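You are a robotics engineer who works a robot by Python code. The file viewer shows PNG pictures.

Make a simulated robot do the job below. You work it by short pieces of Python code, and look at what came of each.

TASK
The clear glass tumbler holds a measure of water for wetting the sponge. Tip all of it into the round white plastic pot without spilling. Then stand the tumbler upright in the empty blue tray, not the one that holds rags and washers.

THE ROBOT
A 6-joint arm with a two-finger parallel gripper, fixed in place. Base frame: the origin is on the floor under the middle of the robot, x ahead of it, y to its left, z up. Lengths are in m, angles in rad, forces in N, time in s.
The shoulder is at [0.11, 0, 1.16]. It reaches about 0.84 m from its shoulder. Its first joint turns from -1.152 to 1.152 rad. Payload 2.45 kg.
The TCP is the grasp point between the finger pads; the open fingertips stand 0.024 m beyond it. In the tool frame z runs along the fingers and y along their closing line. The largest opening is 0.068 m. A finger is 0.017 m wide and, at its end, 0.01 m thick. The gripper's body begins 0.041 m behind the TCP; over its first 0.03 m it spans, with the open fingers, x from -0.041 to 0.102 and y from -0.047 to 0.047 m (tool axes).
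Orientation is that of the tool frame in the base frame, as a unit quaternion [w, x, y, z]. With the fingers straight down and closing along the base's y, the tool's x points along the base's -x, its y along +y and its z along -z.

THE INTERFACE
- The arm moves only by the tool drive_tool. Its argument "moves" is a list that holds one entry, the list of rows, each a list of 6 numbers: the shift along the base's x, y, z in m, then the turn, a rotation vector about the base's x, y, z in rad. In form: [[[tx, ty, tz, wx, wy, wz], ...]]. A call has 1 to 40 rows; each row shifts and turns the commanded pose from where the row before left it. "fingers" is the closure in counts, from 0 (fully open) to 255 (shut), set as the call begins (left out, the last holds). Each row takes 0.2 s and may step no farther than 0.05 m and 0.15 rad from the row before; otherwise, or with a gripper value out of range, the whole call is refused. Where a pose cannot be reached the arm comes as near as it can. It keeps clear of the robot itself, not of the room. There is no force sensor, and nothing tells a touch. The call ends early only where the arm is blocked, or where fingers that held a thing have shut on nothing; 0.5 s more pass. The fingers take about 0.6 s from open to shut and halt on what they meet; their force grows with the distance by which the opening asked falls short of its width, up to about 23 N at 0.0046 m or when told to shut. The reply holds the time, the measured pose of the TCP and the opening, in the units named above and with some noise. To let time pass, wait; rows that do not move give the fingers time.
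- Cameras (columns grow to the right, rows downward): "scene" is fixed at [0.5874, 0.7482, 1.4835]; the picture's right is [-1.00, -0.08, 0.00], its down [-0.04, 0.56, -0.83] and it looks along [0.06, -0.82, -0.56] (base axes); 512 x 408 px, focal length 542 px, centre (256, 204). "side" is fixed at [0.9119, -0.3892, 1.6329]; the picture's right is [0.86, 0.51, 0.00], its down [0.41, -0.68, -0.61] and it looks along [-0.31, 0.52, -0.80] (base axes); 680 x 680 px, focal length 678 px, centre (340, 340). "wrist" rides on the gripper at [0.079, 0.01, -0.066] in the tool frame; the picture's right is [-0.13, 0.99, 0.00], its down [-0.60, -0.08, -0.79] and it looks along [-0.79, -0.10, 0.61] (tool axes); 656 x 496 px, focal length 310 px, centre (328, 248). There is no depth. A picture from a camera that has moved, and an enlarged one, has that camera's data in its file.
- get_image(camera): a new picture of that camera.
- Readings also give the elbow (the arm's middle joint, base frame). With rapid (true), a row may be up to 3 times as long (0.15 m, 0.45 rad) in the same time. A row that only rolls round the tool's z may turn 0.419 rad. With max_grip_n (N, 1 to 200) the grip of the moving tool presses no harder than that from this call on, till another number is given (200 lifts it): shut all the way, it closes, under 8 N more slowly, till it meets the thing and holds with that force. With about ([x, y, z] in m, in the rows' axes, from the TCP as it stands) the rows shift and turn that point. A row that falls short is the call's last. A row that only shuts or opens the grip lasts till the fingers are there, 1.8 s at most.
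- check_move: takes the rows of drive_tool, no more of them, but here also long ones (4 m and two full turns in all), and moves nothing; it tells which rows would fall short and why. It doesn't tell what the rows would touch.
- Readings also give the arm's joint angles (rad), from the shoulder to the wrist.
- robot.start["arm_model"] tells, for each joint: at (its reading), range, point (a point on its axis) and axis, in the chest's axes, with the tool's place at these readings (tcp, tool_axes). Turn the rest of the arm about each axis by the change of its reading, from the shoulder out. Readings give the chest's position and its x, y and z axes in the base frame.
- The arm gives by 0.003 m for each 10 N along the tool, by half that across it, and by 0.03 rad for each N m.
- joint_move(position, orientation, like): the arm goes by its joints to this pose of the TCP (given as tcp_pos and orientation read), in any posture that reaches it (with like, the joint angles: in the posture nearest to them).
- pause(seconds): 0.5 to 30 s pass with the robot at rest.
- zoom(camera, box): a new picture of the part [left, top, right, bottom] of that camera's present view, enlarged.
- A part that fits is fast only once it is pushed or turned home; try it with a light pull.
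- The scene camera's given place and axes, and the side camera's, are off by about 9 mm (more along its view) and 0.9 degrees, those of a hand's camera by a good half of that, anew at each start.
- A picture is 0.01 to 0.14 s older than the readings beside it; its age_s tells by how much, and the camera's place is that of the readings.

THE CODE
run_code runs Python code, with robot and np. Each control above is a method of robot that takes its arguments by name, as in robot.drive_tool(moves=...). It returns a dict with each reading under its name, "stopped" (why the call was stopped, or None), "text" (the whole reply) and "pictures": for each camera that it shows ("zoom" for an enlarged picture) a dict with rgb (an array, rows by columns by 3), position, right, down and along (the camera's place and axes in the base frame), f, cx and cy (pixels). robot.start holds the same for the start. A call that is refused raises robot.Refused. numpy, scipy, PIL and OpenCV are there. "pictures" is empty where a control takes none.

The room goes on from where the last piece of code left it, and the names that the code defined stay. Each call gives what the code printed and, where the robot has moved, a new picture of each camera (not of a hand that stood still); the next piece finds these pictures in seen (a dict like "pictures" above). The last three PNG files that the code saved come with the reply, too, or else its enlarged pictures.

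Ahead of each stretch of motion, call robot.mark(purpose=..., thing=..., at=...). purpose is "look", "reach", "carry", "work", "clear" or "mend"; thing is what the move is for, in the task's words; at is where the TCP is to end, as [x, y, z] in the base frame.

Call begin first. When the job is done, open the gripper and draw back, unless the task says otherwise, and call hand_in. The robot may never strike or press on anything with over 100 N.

Request:
begin()

```text
The code runs in /workdir/runs/start0.
t: 0.0
tcp_pos: [0.3992, 0.2565, 1.1507]
orientation: [0.0, -0.001, 1.0, 0.0]
width: 0.0683
joint angles: [-0.724, 0.141, 0.0, 1.937, 0.0, 1.061, 0.724]
elbow: [0.1642, 0.049, 1.4701]
chest position: [0.11, -0.0005, 1.1598]
chest axes: [[1.0, 0.0, 0.0], [0.0, 1.0, 0.0], [0.0, 0.0, 1.0]]
at 0 s; pictures: scene, wrist, side
```

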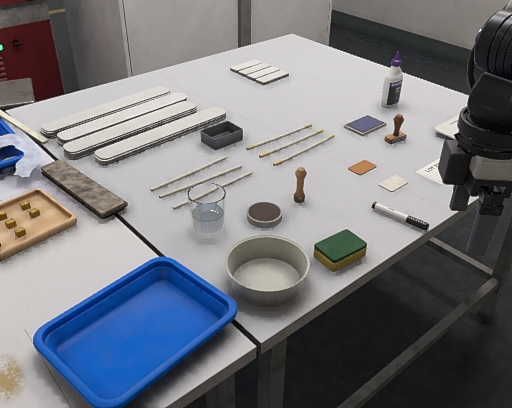

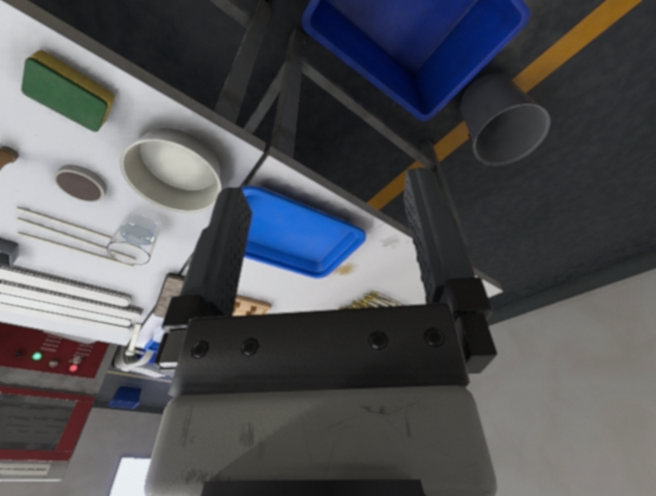

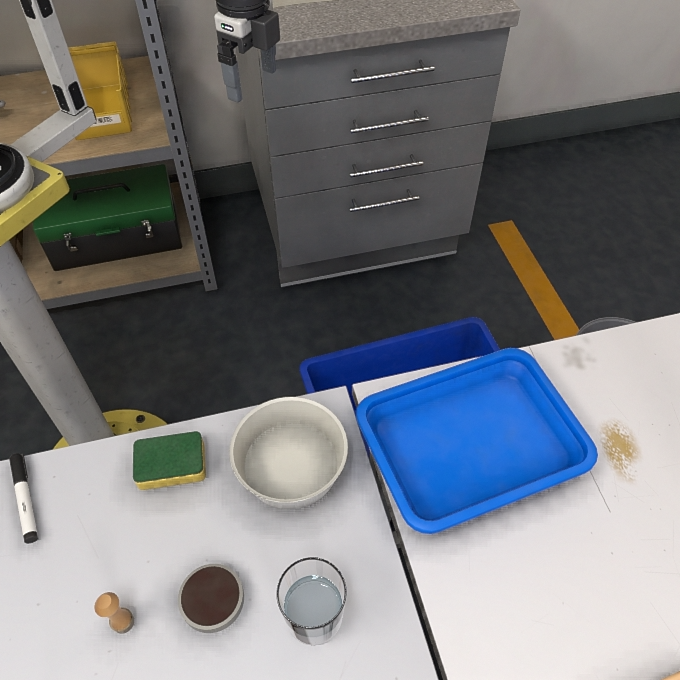

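```python
import pprint
for k,v in robot.start.items():
    if k!='pictures':
        print(k, v)
for c,p in robot.start['pictures'].items():
    print(c,{k:(v if k!='rgb' else v.shape) for k,v in p.items()})
z1=robot.zoom(camera='side',box=[255,540,375,660])
z2=robot.zoom(camera='scene',box=[165,165,250,250])
z3=robot.zoom(camera='wrist',box=[80,190,190,290])
for z in (z1,z2,z3):
    print(z['text']); print({k:(v if k!='rgb' else v.shape) for k,v in z['pictures']['zoom'].items()})
```

```text
stopped None
text t: 0.0
tcp_pos: [0.3992, 0.2565, 1.1507]
orientation: [0.0, -0.001, 1.0, 0.0]
width: 0.0683
joint angles: [-0.724, 0.141, 0.0, 1.937, 0.0, 1.061, 0.724]
elbow: [0.1642, 0.049, 1.4701]
chest position: [0.11, -0.0005, 1.1598]
chest axes: [[1.0, 0.0, 0.0], [0.0, 1.0, 0.0], [0.0, 0.0, 1.0]]
t 0.0
tcp_pos [0.3992, 0.2565, 1.1507]
orientation [0.0, -0.001, 1.0, 0.0]
width 0.0683
joint angles [-0.724, 0.141, 0.0, 1.937, 0.0, 1.061, 0.724]
elbow [0.1642, 0.049, 1.4701]
chest position [0.11, -0.0005, 1.1598]
chest axes [[1.0, 0.0, 0.0], [0.0, 1.0, 0.0], [0.0, 0.0, 1.0]]
arm_model {'at': [-0.72449, 0.1412, 0.0, 1.93784, -0.00017, 1.06203, 0.72449], 'range': [[-1.11701, 1.11701], [-0.31416, 2.70526], [0.0, 0.0], [0.03491, 2.56563], [-2.86234, 2.86234], [-2.00713, 2.00713], [-3.00197, 3.00197]], 'point': [[0.0, 0.0, -0.118], [0.0, 0.0, 0.0], [0.01, 0.0089, 0.0941], [0.0546, 0.0483, 0.3096], [0.1369, 0.1212, 0.2812], [0.2896, 0.2563, 0.1677], [0.2897, 0.2563, 0.1017]], 'axis': [[0.0, 0.0, -1.0], [-0.6627, 0.7489, 0.0], [0.0, 0.0, 0.0], [-0.6627, 0.7489, 0.0], [0.6543, 0.579, -0.4866], [-0.6628, 0.7488, -0.0002], [0.0006, 0.0003, -1.0]], 'slides': [False, False, False, False, False, False, False], 'tcp': [0.2897, 0.2563, -0.0093], 'tool_axes': [[-1.0, 0.0, -0.0006], [0.0, 1.0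, 0.0003], [0.0006, 0.0003, -1.0]]}
scene {'position': array([0.5874, 0.7482, 1.4835]), 'right': array([-0.9971, -0.0758,  0.    ]), 'down': array([-0.0427,  0.5623, -0.8259]), 'along': array([ 0.0626, -0.8235, -0.5639]), 'f': 541.7, 'cx': 256.0, 'cy': 204.0, 'age_s': 0.043, 'rgb': (408, 512, 3)}
wrist {'position': array([0.32  , 0.2672, 1.2175]), 'right': array([1.300e-01, 9.915e-01, 2.000e-04]), 'down': array([ 0.6041, -0.0793,  0.7929]), 'along': array([ 0.7862, -0.103 , -0.6093]), 'f': 309.9, 'cx': 328.0, 'cy': 248.0, 'age_s': 0.039, 'rgb': (496, 656, 3)}
side {'position': array([ 0.9119, -0.3892,  1.6329]), 'right': array([0.8592, 0.5116, 0.    ]), 'down': array([ 0.407 , -0.6836, -0.6059]), 'along': array([-0.31  ,  0.5206, -0.7955]), 'f': 678.1, 'cx': 340.0, 'cy': 340.0, 'age_s': 0.042, 'rgb': (680, 680, 3)}
5.67 times; it has an f, cx and cy of its own
{'position': array([ 0.9119, -0.3892,  1.6329]), 'right': array([0.8592, 0.5116, 0.    ]), 'down': array([ 0.407 , -0.6836, -0.6059]), 'along': array([-0.31  ,  0.5206, -0.7955]), 'f': 3842.4, 'cx': 481.7, 'cy': -1133.3, 'age_s': 0.042, 'rgb': (680, 680, 3)}
4.80 times; it has an f, cx and cy of its own
{'position': array([0.5874, 0.7482, 1.4835]), 'right': array([-0.9971, -0.0758,  0.    ]), 'down': array([-0.0427,  0.5623, -0.8259]), 'along': array([ 0.0626, -0.8235, -0.5639]), 'f': 2600.1, 'cx': 488.8, 'cy': 187.2, 'age_s': 0.043, 'rgb': (408, 512, 3)}
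4.96 times; it has an f, cx and cy of its own
{'position': array([0.32  , 0.2672, 1.2175]), 'right': array([1.300e-01, 9.915e-01, 2.000e-04]), 'down': array([ 0.6041, -0.0793,  0.7929]), 'along': array([ 0.7862, -0.103 , -0.6093]), 'f': 1537.2, 'cx': 1285.3, 'cy': 287.7, 'age_s': 0.039, 'rgb': (496, 656, 3)}
at 0 s; pictures: 002_zoom.png, 003_zoom.png, 004_zoom.png
```

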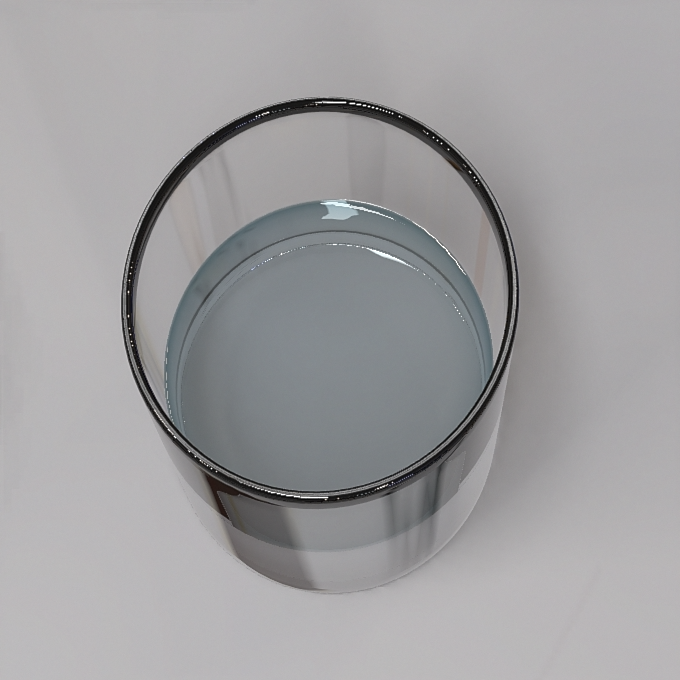

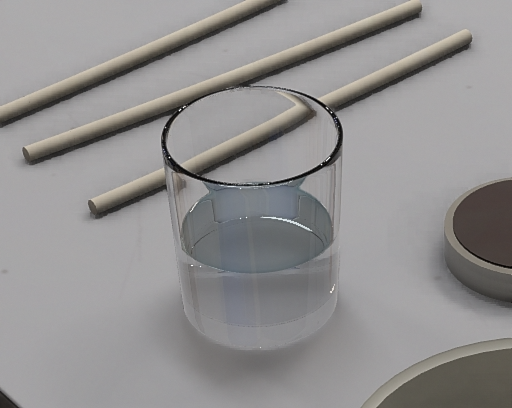

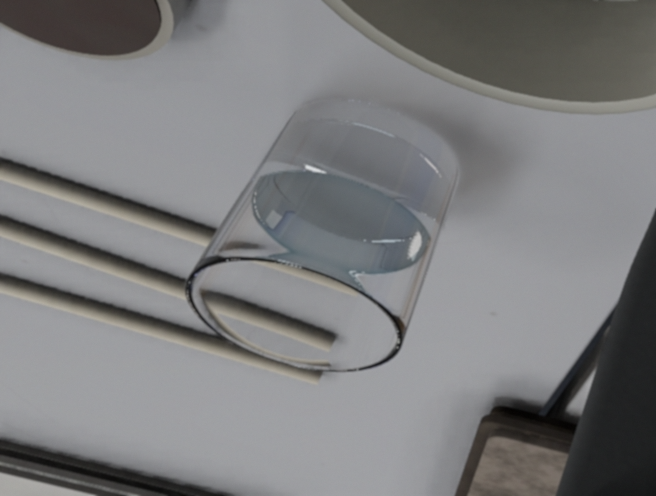

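```python
Z={}
Z['g_side']=z1['pictures']['zoom'];Z['g_scene']=z2['pictures']['zoom'];Z['g_wrist']=z3['pictures']['zoom']
Z['p_side']=robot.zoom(camera='side',box=[220,385,360,525])['pictures']['zoom']
Z['p_scene']=robot.zoom(camera='scene',box=[212,225,325,315])['pictures']['zoom']
Z['p_wrist']=robot.zoom(camera='wrist',box=[110,120,235,220])['pictures']['zoom']
```

```text
at 0 s; pictures: 005_zoom.png, 006_zoom.png, 007_zoom.png
```

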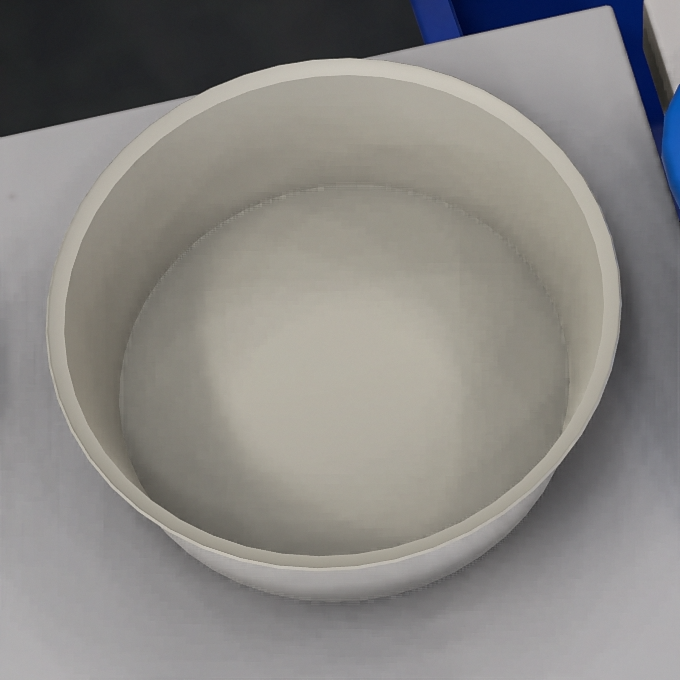

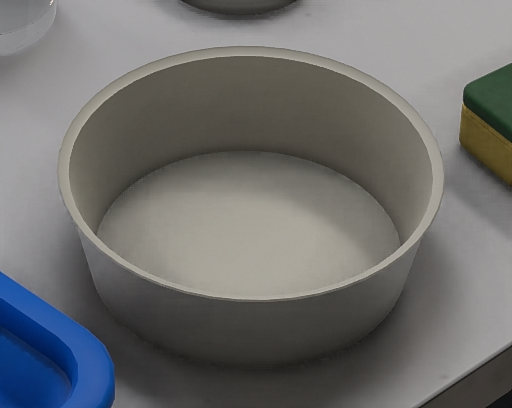

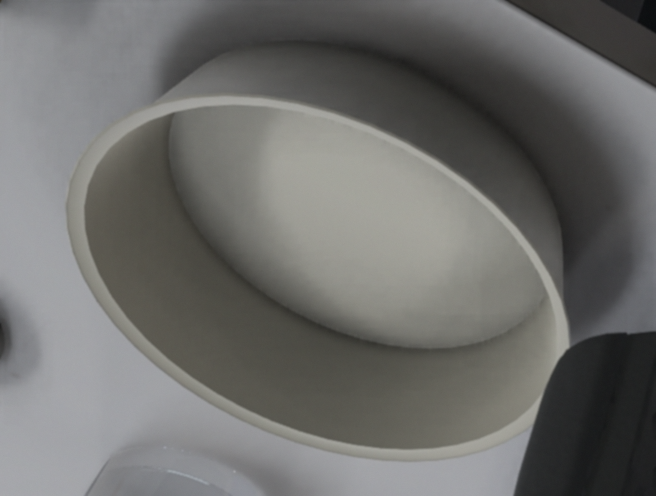

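```python
Z['t_side']=robot.zoom(camera='side',box=[345,310,610,575])['pictures']['zoom']
Z['t_scene']=robot.zoom(camera='scene',box=[25,230,250,408])['pictures']['zoom']
Z['t_wrist']=robot.zoom(camera='wrist',box=[225,170,385,290])['pictures']['zoom']
```

```text
at 0 s; pictures: 008_zoom.png, 009_zoom.png, 010_zoom.png
```

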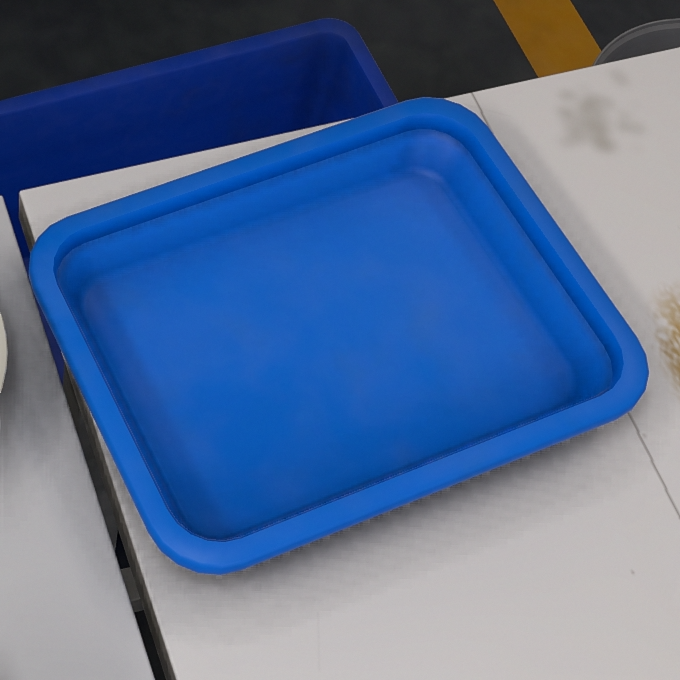

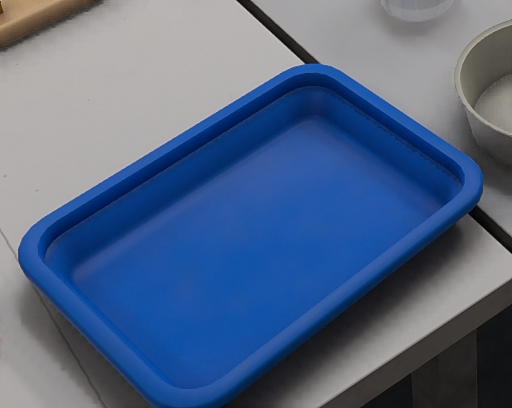

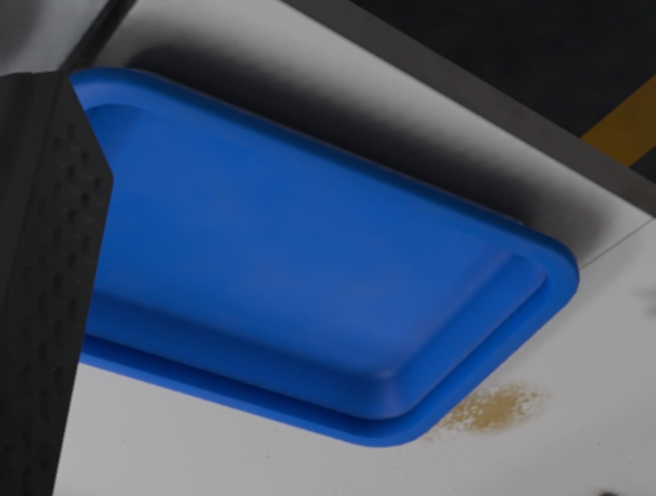

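```python
from scipy.optimize import least_squares
from scipy.spatial.transform import Rotation as Rot
from PIL import Image, ImageDraw
def ray(p,u,v):
    d=np.array(p['along'])+(u-p['cx'])/p['f']*np.array(p['right'])+(v-p['cy'])/p['f']*np.array(p['down'])
    return np.array(p['position']),d/np.linalg.norm(d)
def proj(p,X):
    X=np.atleast_2d(X)-np.array(p['position'])
    z=X@np.array(p['along'])
    return np.c_[p['cx']+p['f']*(X@np.array(p['right']))/z,p['cy']+p['f']*(X@np.array(p['down']))/z]
def onz(p,u,v,z):
    o,d=ray(p,u,v); return o+d*(z-o[2])/d[2]
def tri(obs):
    A=np.zeros((3,3));b=np.zeros(3)
    for p,u,v in obs:
        o,d=ray(p,u,v);M=np.eye(3)-np.outer(d,d);A+=M;b+=M@o
    X=np.linalg.solve(A,b)
    return X,[np.linalg.norm(np.cross(X-ray(p,u,v)[0],ray(p,u,v)[1])) for p,u,v in obs]
pts={
'g_side':[(326,97),(122,305),(519,290),(322,507),(180,160),(460,153),(170,441),(466,441)],
'g_scene':[(252,85),(161,137),(344,134),(252,186)],
'g_wrist':[(186,290),(405,333),(245,254),(338,372)],
'p_side':[(340,58),(47,325),(621,295),(335,568),(160,527),(556,470),(200,94)],
'p_scene':[(250,46),(58,172),(444,178),(252,302)],
'p_wrist':[(66,210),(232,95),(415,461),(568,340),(150,105)],
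}
def fitc(keys,x0):
    def res(x):
        r=[]
        for k in keys:
            for u,v in pts[k]:
                P=onz(Z[k],u,v,x[2]); r.append(np.hypot(*(P[:2]-x[:2]))-x[3])
        return np.array(r)
    s=least_squares(res,x0); return s.x.round(4),np.abs(s.fun).max().round(4)
for pre in 'gp':
    for ks in (['side','scene','wrist'],['side','scene'],['side','wrist'],['scene','wrist']):
        print(pre,ks,fitc([pre+'_'+k for k in ks],[0.6,0,0.95,0.04]))
```

```text
g ['side', 'scene', 'wrist'] (array([ 0.7634, -0.2014,  0.8515,  0.0404]), np.float64(0.0094))
g ['side', 'scene'] (array([ 0.7639, -0.2027,  0.8555,  0.0399]), np.float64(0.001))
g ['side', 'wrist'] (array([ 0.7636, -0.1989,  0.8462,  0.0401]), np.float64(0.0043))
g ['scene', 'wrist'] (array([ 0.7633, -0.2006,  0.852 ,  0.041 ]), np.float64(0.0084))
p ['side', 'scene', 'wrist'] (array([0.6194, 0.1459, 1.3745, 0.4752]), np.float64(0.0334))
p ['side', 'scene'] (array([1.3905, 0.404 , 1.5558, 0.914 ]), np.float64(0.0076))
p ['side', 'wrist'] (array([ 0.3649, -0.0793,  1.3992,  0.513 ]), np.float64(0.0243))
p ['scene', 'wrist'] (array([ 468.4919, -766.7794,    1.316 ,  898.7344]), np.float64(0.0187))
at 0 s; pictures: none, as the robot has not moved
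```

```python
for ks in (['side','scene','wrist'],['side','scene'],['side','wrist'],['scene','wrist']):
    print(ks,fitc(['p_'+k for k in ks],[0.65,-0.05,0.82,0.075]))
S=robot.start['pictures']
for c in ('scene','wrist','side'):
    im=Image.fromarray(S[c]['rgb']); im.resize((im.width*2,im.height*2),Image.LANCZOS).save(f'big_{c}.png')
```

```text
['side', 'scene', 'wrist'] (array([ 0.6267, -0.0417,  0.8101,  0.0802]), np.float64(0.0061))
['side', 'scene'] (array([ 0.6254, -0.0433,  0.8098,  0.0809]), np.float64(0.0016))
['side', 'wrist'] (array([ 0.6269, -0.041 ,  0.8088,  0.0797]), np.float64(0.0046))
['scene', 'wrist'] (array([ 0.625 , -0.0358,  0.8147,  0.0793]), np.float64(0.0042))
at 0 s; pictures: big_scene.png, big_wrist.png, big_side.png
```

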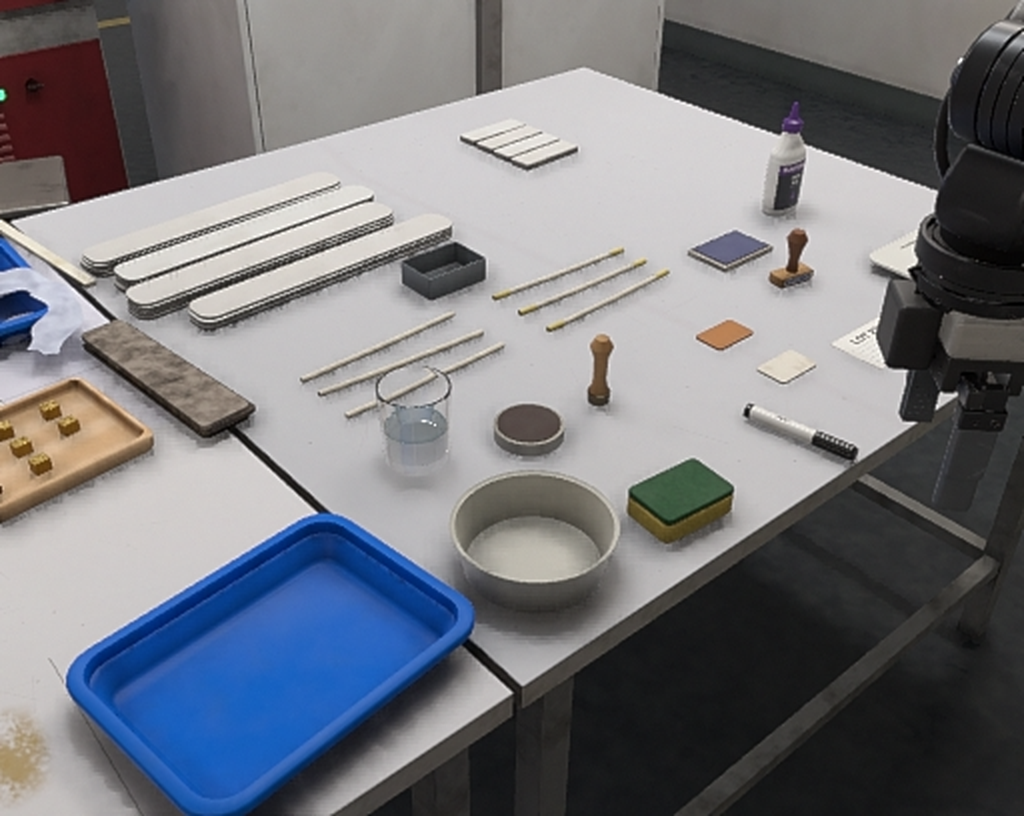

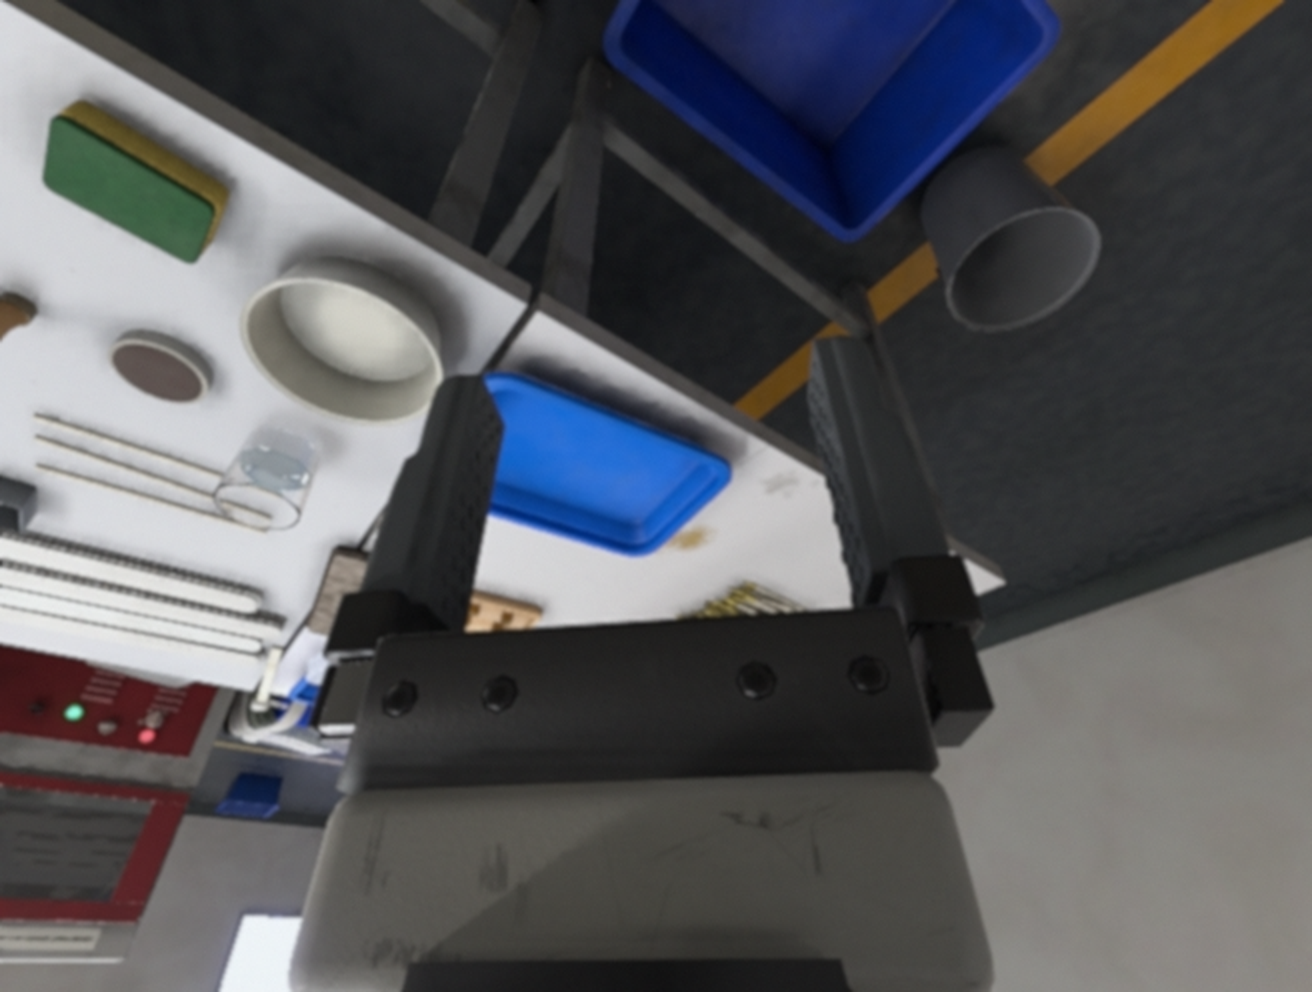

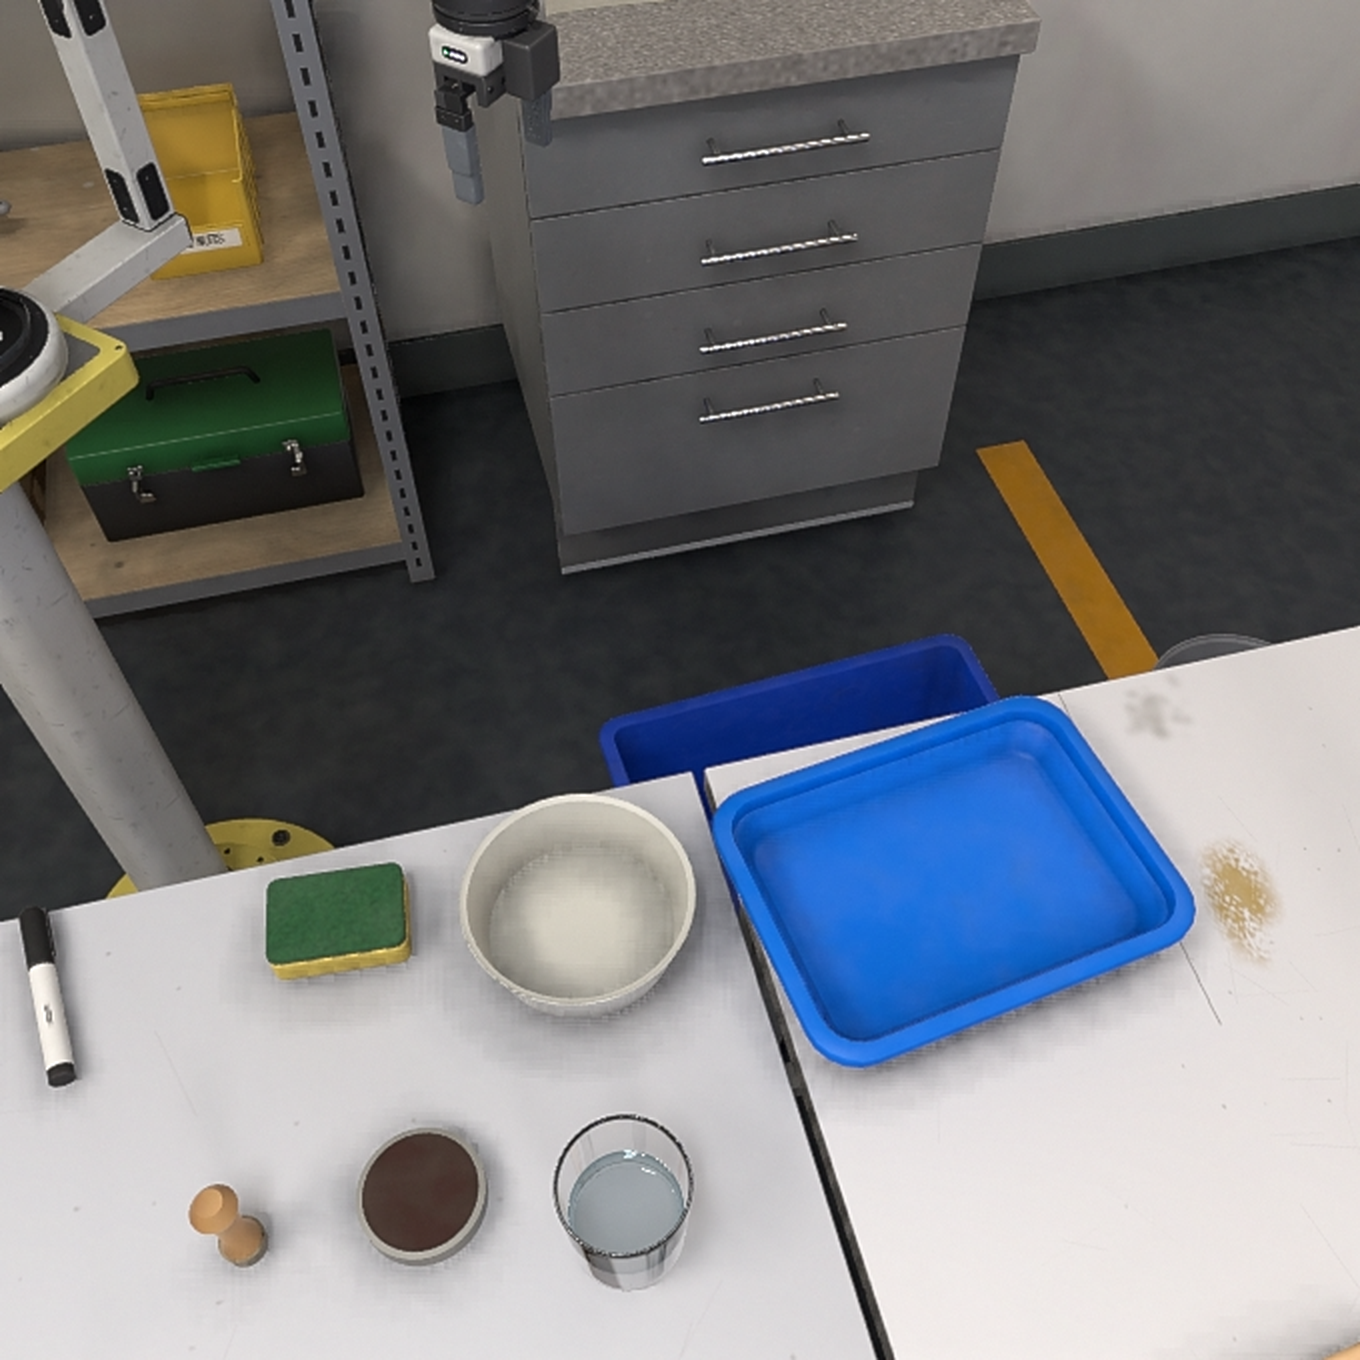

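```python
print('table corner A',tri([(S['side'],691/2,772/2),(S['scene'],523/2,688/2),(S['wrist'],531/2,306/2)]))
print('table corner B',tri([(S['side'],705/2,768/2),(S['scene'],513/2,694/2),(S['wrist'],538/2,311/2)]))
print('stain',tri([(S['side'],1238/2,895/2),(S['wrist'],690/2,540/2)]))
print('disc top',tri([(S['side'],421/2,1191/2),(S['scene'],529/2,423/2),(S['wrist'],158/2,370/2)]))
print('stamp top',tri([(S['side'],213/2,1205/2),(S['scene'],602/2,338/2)]))
print('stick end',tri([(Z['g_scene'],92,207),(Z['g_wrist'],335,343)]))
def circ(c,r,z,n=90):
    t=np.linspace(0,2*np.pi,n); return np.c_[c[0]+r*np.cos(t),c[1]+r*np.sin(t),np.full(n,z)]
def overlay(p,curves,name):
    im=Image.fromarray(p['rgb']).convert('RGB');d=ImageDraw.Draw(im)
    for X,col in curves:
        for u,v in proj(p,X): d.ellipse([u-.8,v-.8,u+.8,v+.8],fill=col)
    im.save(name)
Z['h_side']=robot.zoom(camera='side',box=[190,0,310,120])['pictures']['zoom']
Z['h_scene']=robot.zoom(camera='scene',box=[372,120,512,270])['pictures']['zoom']
c=(0.7639,-0.2027)
overlay(Z['g_scene'],[(circ(c,0.04,0.8555),'red'),(circ(c,0.036,0.76),'green'),(circ(c,0.035,0.80),'blue')],'o1.png')
Image.fromarray(Z['h_side']['rgb']).save('o2.png');Image.fromarray(Z['h_scene']['rgb']).save('o3.png')
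```

```text
table corner A (array([0.62627043, 0.11446955, 0.75816068]), [np.float64(0.004077278947211215), np.float64(0.0002532750162509522), np.float64(0.004149794502297922)])
table corner B (array([0.63346849, 0.12110995, 0.75845316]), [np.float64(0.0025641474323189017), np.float64(0.0010726587708020012), np.float64(0.0017599153863867038)])
stain (array([1.01783729, 0.22234905, 0.75646786]), [np.float64(0.0005511384736795508), np.float64(0.0005511384736794604)])
disc top (array([ 0.64385257, -0.24951234,  0.77457883]), [np.float64(0.001372237104717051), np.float64(0.005117459498344699), np.float64(0.005882809697329874)])
stamp top (array([ 0.56770003, -0.32874996,  0.84757314]), [np.float64(0.002251896732413127), np.float64(0.002251896732413398)])
stick end (array([ 0.85396094, -0.25677264,  0.78379975]), [np.float64(0.008056463941168757), np.float64(0.00805646394116877)])
at 0 s; pictures: o1.png, o2.png, o3.png
```

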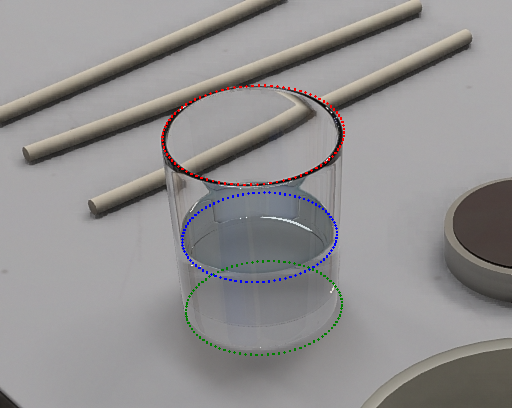

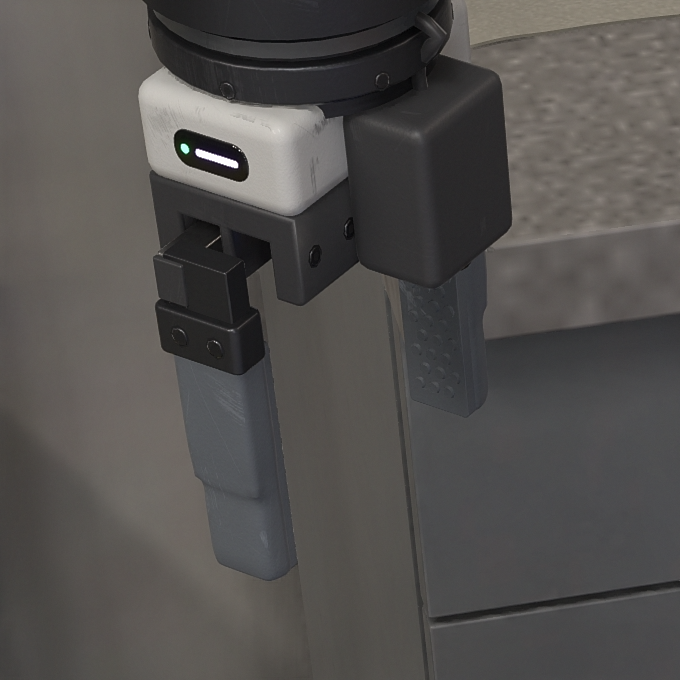

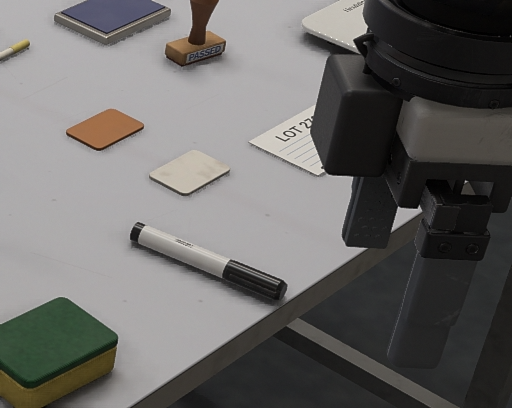

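```python
AM=robot.start['arm_model']; CH=np.array(robot.start['chest position'])
JI=[0,1,3,4,5,6]
q_at=np.array(AM['at'])[JI]; PT=np.array(AM['point'])[JI]; AX=np.array(AM['axis'])[JI]; AX/=np.linalg.norm(AX,axis=1)[:,None]
RG=np.array(AM['range'])[JI]
R0=np.array(AM['tool_axes']).T; T0=np.array(AM['tcp'])
def fk(q,allp=False):
    R=np.eye(3);t=np.zeros(3);ps=[]
    for i in range(6):
        ps.append(R@PT[i]+t+CH)
        Ri=Rot.from_rotvec(AX[i]*(q[i]-q_at[i])).as_matrix()
        t=t+R@(PT[i]-Ri@PT[i]);R=R@Ri
    if allp: return np.array(ps)
    return R@T0+t+CH,R@R0
def ik(p,R,q0):
    def res(q):
        pp,RR=fk(q); return np.r_[pp-p,0.2*Rot.from_matrix(RR@R.T).as_rotvec()]
    lo=RG[:,0].copy();lo[2]=0.18
    s=least_squares(res,np.clip(q0,lo+1e-3,RG[:,1]-1e-3),bounds=(lo,RG[:,1])); return s.x,np.linalg.norm(s.fun)
def Rz(a): return Rot.from_rotvec([0,0,a]).as_matrix()
TAP=np.radians(2.4)
def grasp_R(phi,taper=TAP):
    u=np.array([np.cos(phi),np.sin(phi),0]);zz=np.array([0,0,-1.])*np.cos(taper)+u*np.sin(taper)
    yy=u*np.cos(taper)+np.array([0,0,1.])*np.sin(taper)
    return np.c_[np.cross(yy,zz),yy,zz]
GC=np.array([0.7637,-0.2015]);RIMZ=0.854
for ph in (-17,0,10,20,30):
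    phi=np.radians(ph);u=np.array([np.cos(phi),np.sin(phi)])
    p=np.r_[GC-0.038*u,RIMZ-0.014]
    q,e=ik(p,grasp_R(phi),np.array([0.3,1.4,0.6,0,1.1,1.5]))
    print(ph,p.round(3),q.round(2),round(e,4))
PC=np.array([0.626,-0.042])
for ph in (90,105,120,135,150,175):
    phi=np.radians(ph);d=np.array([np.cos(phi),np.sin(phi),0]);ax=np.cross([0,0,1],d)
    q=np.array([0.2,1.0,1.2,0,1.0,np.radians(85-ph)])
    print('pour az',ph)
    for th in (0,20,40,55,70,80,90,100,110):
        Rt=Rot.from_rotvec(ax*np.radians(th)).as_matrix()
        lip=np.r_[PC,np.interp(th,[0,55,90,110],[0.925,0.865,0.835,0.84])]-0.025*d
        p=lip+Rt@(-0.078*d-[0,0,0.014])
        q,e=ik(p,Rt@grasp_R(phi),q)
        if th in(0,55,90,110): print('   ',th,p.round(3),q.round(2),round(e,4),'wrist',fk(q,True)[4].round(3))
# tray
for nm,a,b in [('c1',(40,235),(478,185)),('c2',(445,100),(185,415)),('c3',(642,398),(20,250)),('c4',(190,568),(315,65))]:
    print(nm,tri([(Z['t_side'],*a),(Z['t_scene'],*b)]))
for a in [(90,293),(428,172),(580,400),(215,535)]: print(onz(Z['t_side'],*a,0.761).round(3))
print(tri([(Z['t_side'],428,172),(Z['t_wrist'],505,252)]),tri([(Z['t_scene'],72,278),(Z['t_wrist'],385,373)]))
```

```text
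-17 [ 0.727 -0.19   0.84 ] [0.3  1.54 0.49 0.   1.07 1.57] 0.0
0 [ 0.726 -0.202  0.84 ] [0.32 1.56 0.44 0.01 1.1  1.25] 0.0
10 [ 0.726 -0.208  0.84 ] [0.33 1.6  0.36 0.02 1.14 1.06] 0.0
20 [ 0.728 -0.214  0.84 ] [0.34 1.69 0.18 0.03 1.23 0.87] 0.0011
30 [ 0.731 -0.22   0.84 ] [0.35 1.69 0.18 0.03 1.22 0.69] 0.0052
pour az 90
    0 [ 0.626 -0.145  0.911] [ 0.29  0.97  1.4   0.06  0.78 -0.33] 0.0 wrist [ 0.626 -0.152  1.088]
    55 [ 0.626 -0.123  0.921] [-0.03  1.06  1.45 -1.12  1.08  0.84] 0.0 wrist [0.626 0.017 1.028]
    90 [ 0.626 -0.081  0.913] [-0.18  1.37  1.2  -1.39  1.63  1.01] 0.0 wrist [0.626 0.096 0.92 ]
    110 [ 0.626 -0.053  0.918] [-0.22  1.55  1.01 -1.56  1.95  0.96] 0.0 wrist [0.626 0.115 0.865]
pour az 105
    0 [ 0.653 -0.141  0.911] [ 0.27  1.05  1.25  0.05  0.87 -0.56] 0.0 wrist [ 0.655 -0.149  1.088]
    55 [ 0.647 -0.12   0.921] [-0.03  1.03  1.52 -1.33  0.92  0.82] 0.0 wrist [0.611 0.015 1.028]
    90 [ 0.636 -0.08   0.913] [-0.19  1.3   1.39 -1.62  1.5   1.12] 0.0 wrist [0.59  0.091 0.92 ]
    110 [ 0.629 -0.053  0.918] [-0.23  1.47  1.24 -1.73  1.83  1.12] 0.0 wrist [0.585 0.11  0.865]
pour az 120
    0 [ 0.678 -0.131  0.911] [ 0.24  1.12  1.11  0.04  0.95 -0.78] 0.0 wrist [ 0.681 -0.137  1.088]
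    55 [ 0.667 -0.112  0.921] [-0.02  1.    1.59 -1.58  0.77  0.85] 0.0 wrist [0.596 0.009 1.028]
    90 [ 0.646 -0.076  0.913] [-0.17  1.25  1.54 -1.89  1.41  1.24] 0.0 wrist [0.557 0.077 0.92 ]
    110 [ 0.632 -0.052  0.918] [-0.21  1.41  1.43 -1.96  1.77  1.27] 0.0 wrist [0.547 0.094 0.865]
pour az 135
    0 [ 0.699 -0.115  0.911] [ 0.2   1.18  0.97  0.03  1.02 -1.  ] 0.0 wrist [ 0.704 -0.12   1.088]
    55 [ 0.683 -0.099  0.921] [-0.    0.98  1.64 -1.89  0.63  0.94] 0.0 wrist [0.584 0.    1.028]
    90 [ 0.654 -0.07   0.913] [-0.13  1.21  1.67 -2.2   1.37  1.36] 0.0 wrist [0.529 0.055 0.92 ]
    110 [ 0.634 -0.05   0.918] [-0.17  1.37  1.58 -2.23  1.76  1.41] 0.0 wrist [0.515 0.069 0.865]
pour az 150
    0 [ 0.715 -0.094  0.911] [ 0.16  1.24  0.87  0.02  1.08 -1.21] 0.0 wrist [ 0.722 -0.097  1.088]
    55 [ 0.696 -0.083  0.921] [ 0.03  0.96  1.68 -2.28  0.52  1.1 ] 0.0 wrist [ 0.575 -0.012  1.028]
    90 [ 0.66  -0.062  0.913] [-0.07  1.19  1.76 -2.54  1.37  1.46] 0.0 wrist [0.507 0.027 0.92 ]
    110 [ 0.636 -0.048  0.918] [-0.1   1.35  1.68 -2.54  1.79  1.5 ] 0.0 wrist [0.49  0.037 0.865]
pour az 175
    0 [ 0.729 -0.051  0.911] [ 0.08  1.28  0.78  0.    1.12 -1.57] 0.0 wrist [ 0.736 -0.051  1.088]
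    55 [ 0.707 -0.049  0.921] [ 0.08  0.95  1.71  0.02 -0.44 -1.58] 0.0 wrist [ 0.567 -0.037  1.028]
    90 [ 0.665 -0.045  0.913] [ 0.08  1.17  1.83  0.01 -1.39 -1.57] 0.0 wrist [ 0.489 -0.03   0.92 ]
    110 [ 0.637 -0.043  0.918] [ 0.08  1.34  1.76  0.01 -1.83 -1.57] 0.0 wrist [ 0.469 -0.028  0.865]
c1 (array([0.67241476, 0.07633664, 0.79858209]), [np.float64(0.0027906025189949053), np.float64(0.002790602518994727)])
c2 (array([0.83455328, 0.28701945, 0.79458848]), [np.float64(0.004954854192546809), np.float64(0.004954854192546695)])
c3 (array([0.99848947, 0.15882699, 0.78940842]), [np.float64(0.004661791956803982), np.float64(0.004661791956804115)])
c4 (array([ 0.83020827, -0.05448638,  0.79796026]), [np.float64(0.0003920220398140408), np.float64(0.0003920220398141701)])
[0.703 0.077 0.761]
[0.838 0.256 0.761]
[0.968 0.156 0.761]
[ 0.829 -0.017  0.761]
(array([0.83871469, 0.2448711 , 0.77387514]), [np.float64(0.0012106638929379554), np.float64(0.0012106638929380254)]) (array([0.97217664, 0.15617078, 0.75382297]), [np.float64(0.003125202303873796), np.float64(0.0031252023038739326)])
at 0 s; pictures: none, as the robot has not moved
```

```python
def q2R(o): return Rot.from_quat([o[1],o[2],o[3],o[0]]).as_matrix()
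def rows_from(poses,p0,R0_):
    rows=[];p,R=p0,R0_
    for pp,RR in poses:
        rows.append([float(v) for v in np.r_[pp-p,Rot.from_matrix(RR@R.T).as_rotvec()]]);p,R=pp,RR
    return rows
def slerp(Ra,Rb,s): return Rot.from_rotvec(Rot.from_matrix(Rb@Ra.T).as_rotvec()*s).as_matrix()@Ra
def ease(t): return 0.5-0.5*np.cos(np.pi*np.clip(t,0,1))
def bez(P,s):
    P=[np.array(p,float) for p in P]
    while len(P)>1: P=[(1-s)*a+s*b for a,b in zip(P[:-1],P[1:])]
    return P[0]
def bez_arc(P):
    ss=np.linspace(0,1,400);X=np.array([bez(P,s) for s in ss]);L=np.r_[0,np.cumsum(np.linalg.norm(np.diff(X,axis=0),axis=1))];L/=L[-1]
    return lambda a: np.array([np.interp(a,L,X[:,i]) for i in range(3)])
cmd={'p':np.array([0.3997,0.2560,1.1505]),'R':q2R([0,0,1,0])}
def stats(rows):
    r=np.array(rows);print(len(rows),'rows, max step',np.linalg.norm(r[:,:3],axis=1).max().round(4),np.linalg.norm(r[:,3:],axis=1).max().round(3))
def go(poses,**kw):
    global last
    rows=rows_from(poses,cmd['p'],cmd['R']);stats(rows)
    last=robot.drive_tool(moves=[rows],**kw)
    cmd['p'],cmd['R']=poses[-1]
    print(last['text']);print('stopped',last['stopped'],'err',(np.array(last['tcp_pos'])-cmd['p']).round(4),Rot.from_matrix(q2R(last['orientation'])@cmd['R'].T).as_rotvec().round(4))
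    return last
PHI=np.radians(-12);U=np.array([np.cos(PHI),np.sin(PHI),0]);RGp=grasp_R(PHI)
pg=np.r_[GC,RIMZ-0.014]-0.038*U
pre=pg-RGp[:,2]*0.06
f=bez_arc([cmd['p'],[0.60,0.0,1.08],pre-RGp[:,2]*0.10,pre])
N=23
poses=[(f(ease(i/N)),slerp(cmd['R'],RGp,ease(i/(N-2)))) for i in range(1,N+1)]
rows=rows_from(poses,cmd['p'],cmd['R']);stats(rows)
ck=robot.check_move(moves=[rows+[[*map(float,pg-pre),0,0,0]]]);print(ck['text'],pre,pg)
```

```text
23 rows, max step 0.0431 0.133
every row is in reach [ 0.72407276 -0.19307697  0.89994737] [ 0.72653039 -0.19359936  0.84      ]
at 0 s; pictures: scene, wrist, side
```

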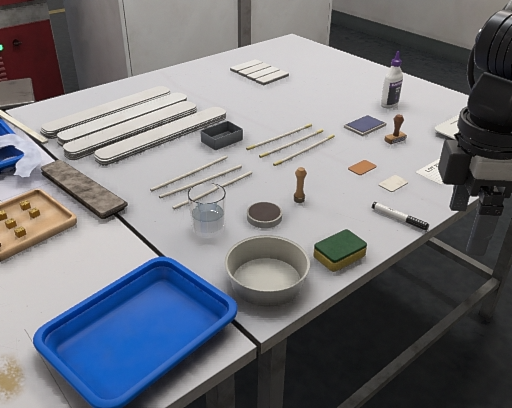

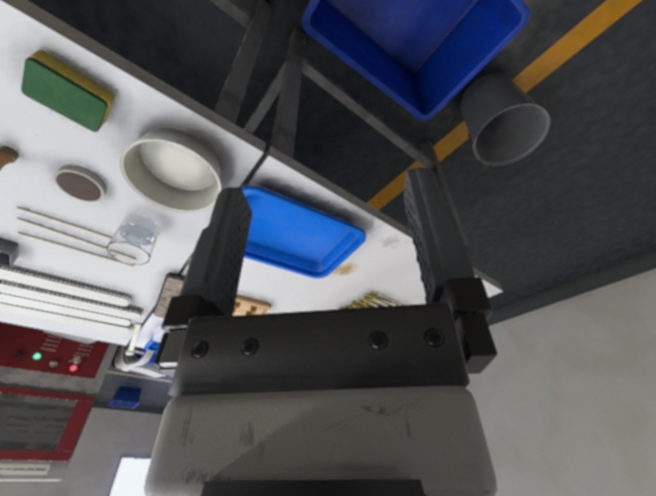

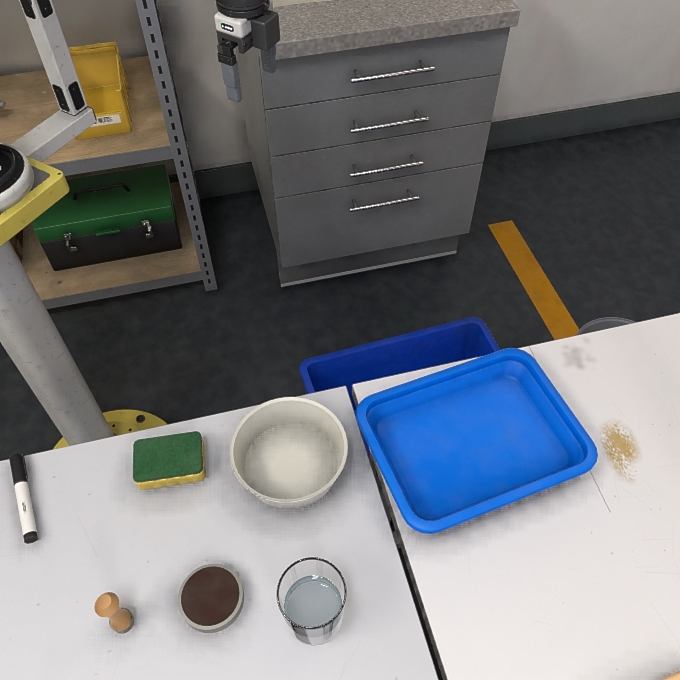

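```python
robot.mark(purpose='reach',thing='clear glass tumbler',at=[float(v) for v in pg])
r=go(poses,fingers=140)
Z['g2_scene']=robot.zoom(camera='scene',box=[165,140,285,245])['pictures']['zoom']
Z['g2_side']=robot.zoom(camera='side',box=[230,530,370,670])['pictures']['zoom']
```

```text
23 rows, max step 0.0431 0.133
t: 5.0
tcp_pos: [0.7241, -0.1921, 0.899]
orientation: [0.016, 0.775, 0.632, 0.011]
width: 0.0311
joint angles: [0.305, 1.354, 0.0, 0.668, 0.002, 1.08, 1.47]
elbow: [0.4121, -0.0959, 1.1991]
joints allow a turn about the tool's z of: [1.396, -4.363]
chest position: [0.11, -0.0005, 1.1598]
chest axes: [[1.0, 0.0, 0.0], [0.0, 1.0, 0.0], [0.0, 0.0, 1.0]]
stopped None err [ 0.      0.001  -0.0009] [-0.0025  0.0038  0.0068]
at 5 s; pictures: scene, wrist, side, 016_zoom.png, 017_zoom.png
```

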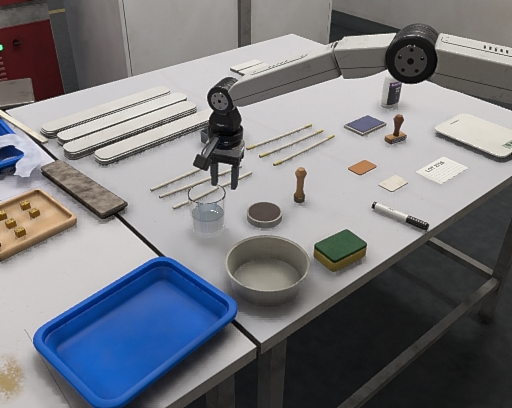

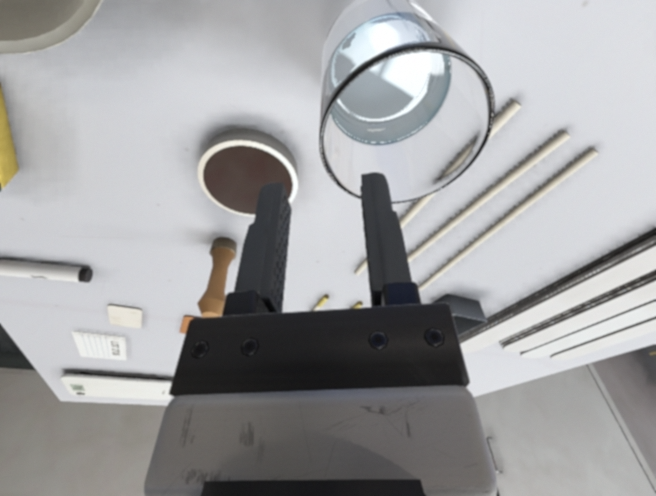

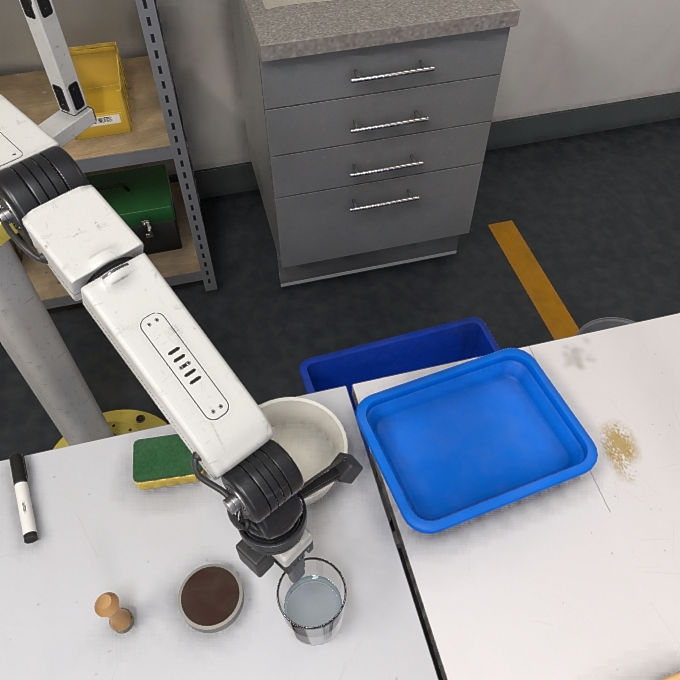

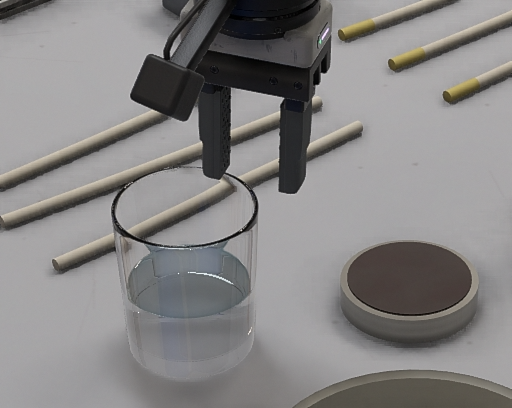

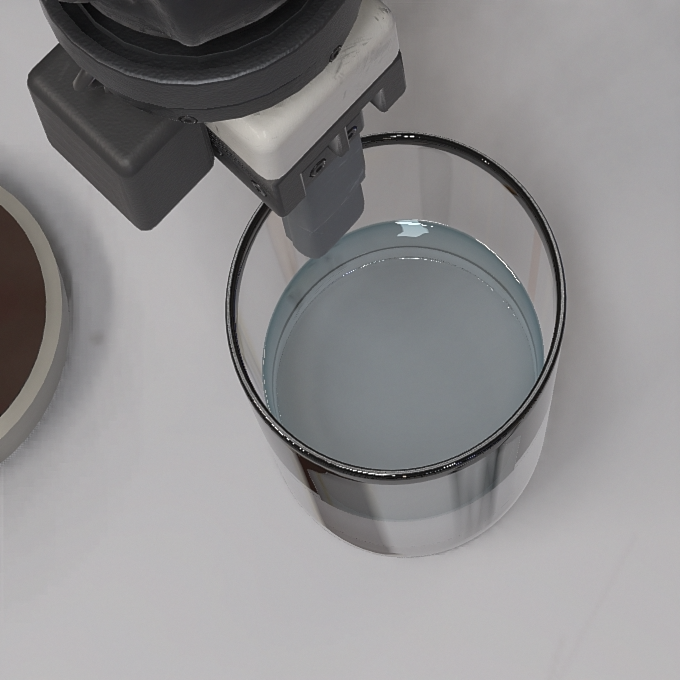

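```python
W1=seen['wrist'];P1=np.array(r['tcp_pos']);R1=q2R(r['orientation']);w1=r['width']
Z['g2_wrist']=robot.zoom(camera='wrist',box=[230,0,530,226])['pictures']['zoom']
Z['g3_scene']=robot.zoom(camera='scene',box=[175,160,260,240])['pictures']['zoom']
def fing(P,R,w):
    out=[]
    for s in(1,-1):
        cs=[(-.0085,s*w/2),(.0085,s*w/2),(.0085,s*(w/2+.01)),(-.0085,s*(w/2+.01))]
        for a,b in zip(cs,cs[1:]+cs[:1]):
            for t in np.linspace(0,1,8): out.append([a[0]+(b[0]-a[0])*t,a[1]+(b[1]-a[1])*t,.024])
            for z in np.linspace(-.024,.024,13): out.append([a[0],a[1],z])
    return np.array(out)@R.T+P
def overlay(p,curves,name,k=2):
    im=Image.fromarray(p['rgb']).convert('RGB');im=im.resize((im.width*k,im.height*k),Image.LANCZOS);d=ImageDraw.Draw(im)
    for X,col in curves:
        for u,v in proj(p,X)*k: d.ellipse([u-1,v-1,u+1,v+1],fill=col)
    im.save(name)
for i,k in enumerate(['g2_wrist','g3_scene','g2_side']):
    overlay(Z[k],[(fing(P1,R1,w1),'yellow'),(circ(GC,0.04,RIMZ),'red'),(circ(GC,0.036,0.758),'green')],f'o{i+1}.png')
```

```text
at 5 s; pictures: o1.png, o2.png, o3.png
```

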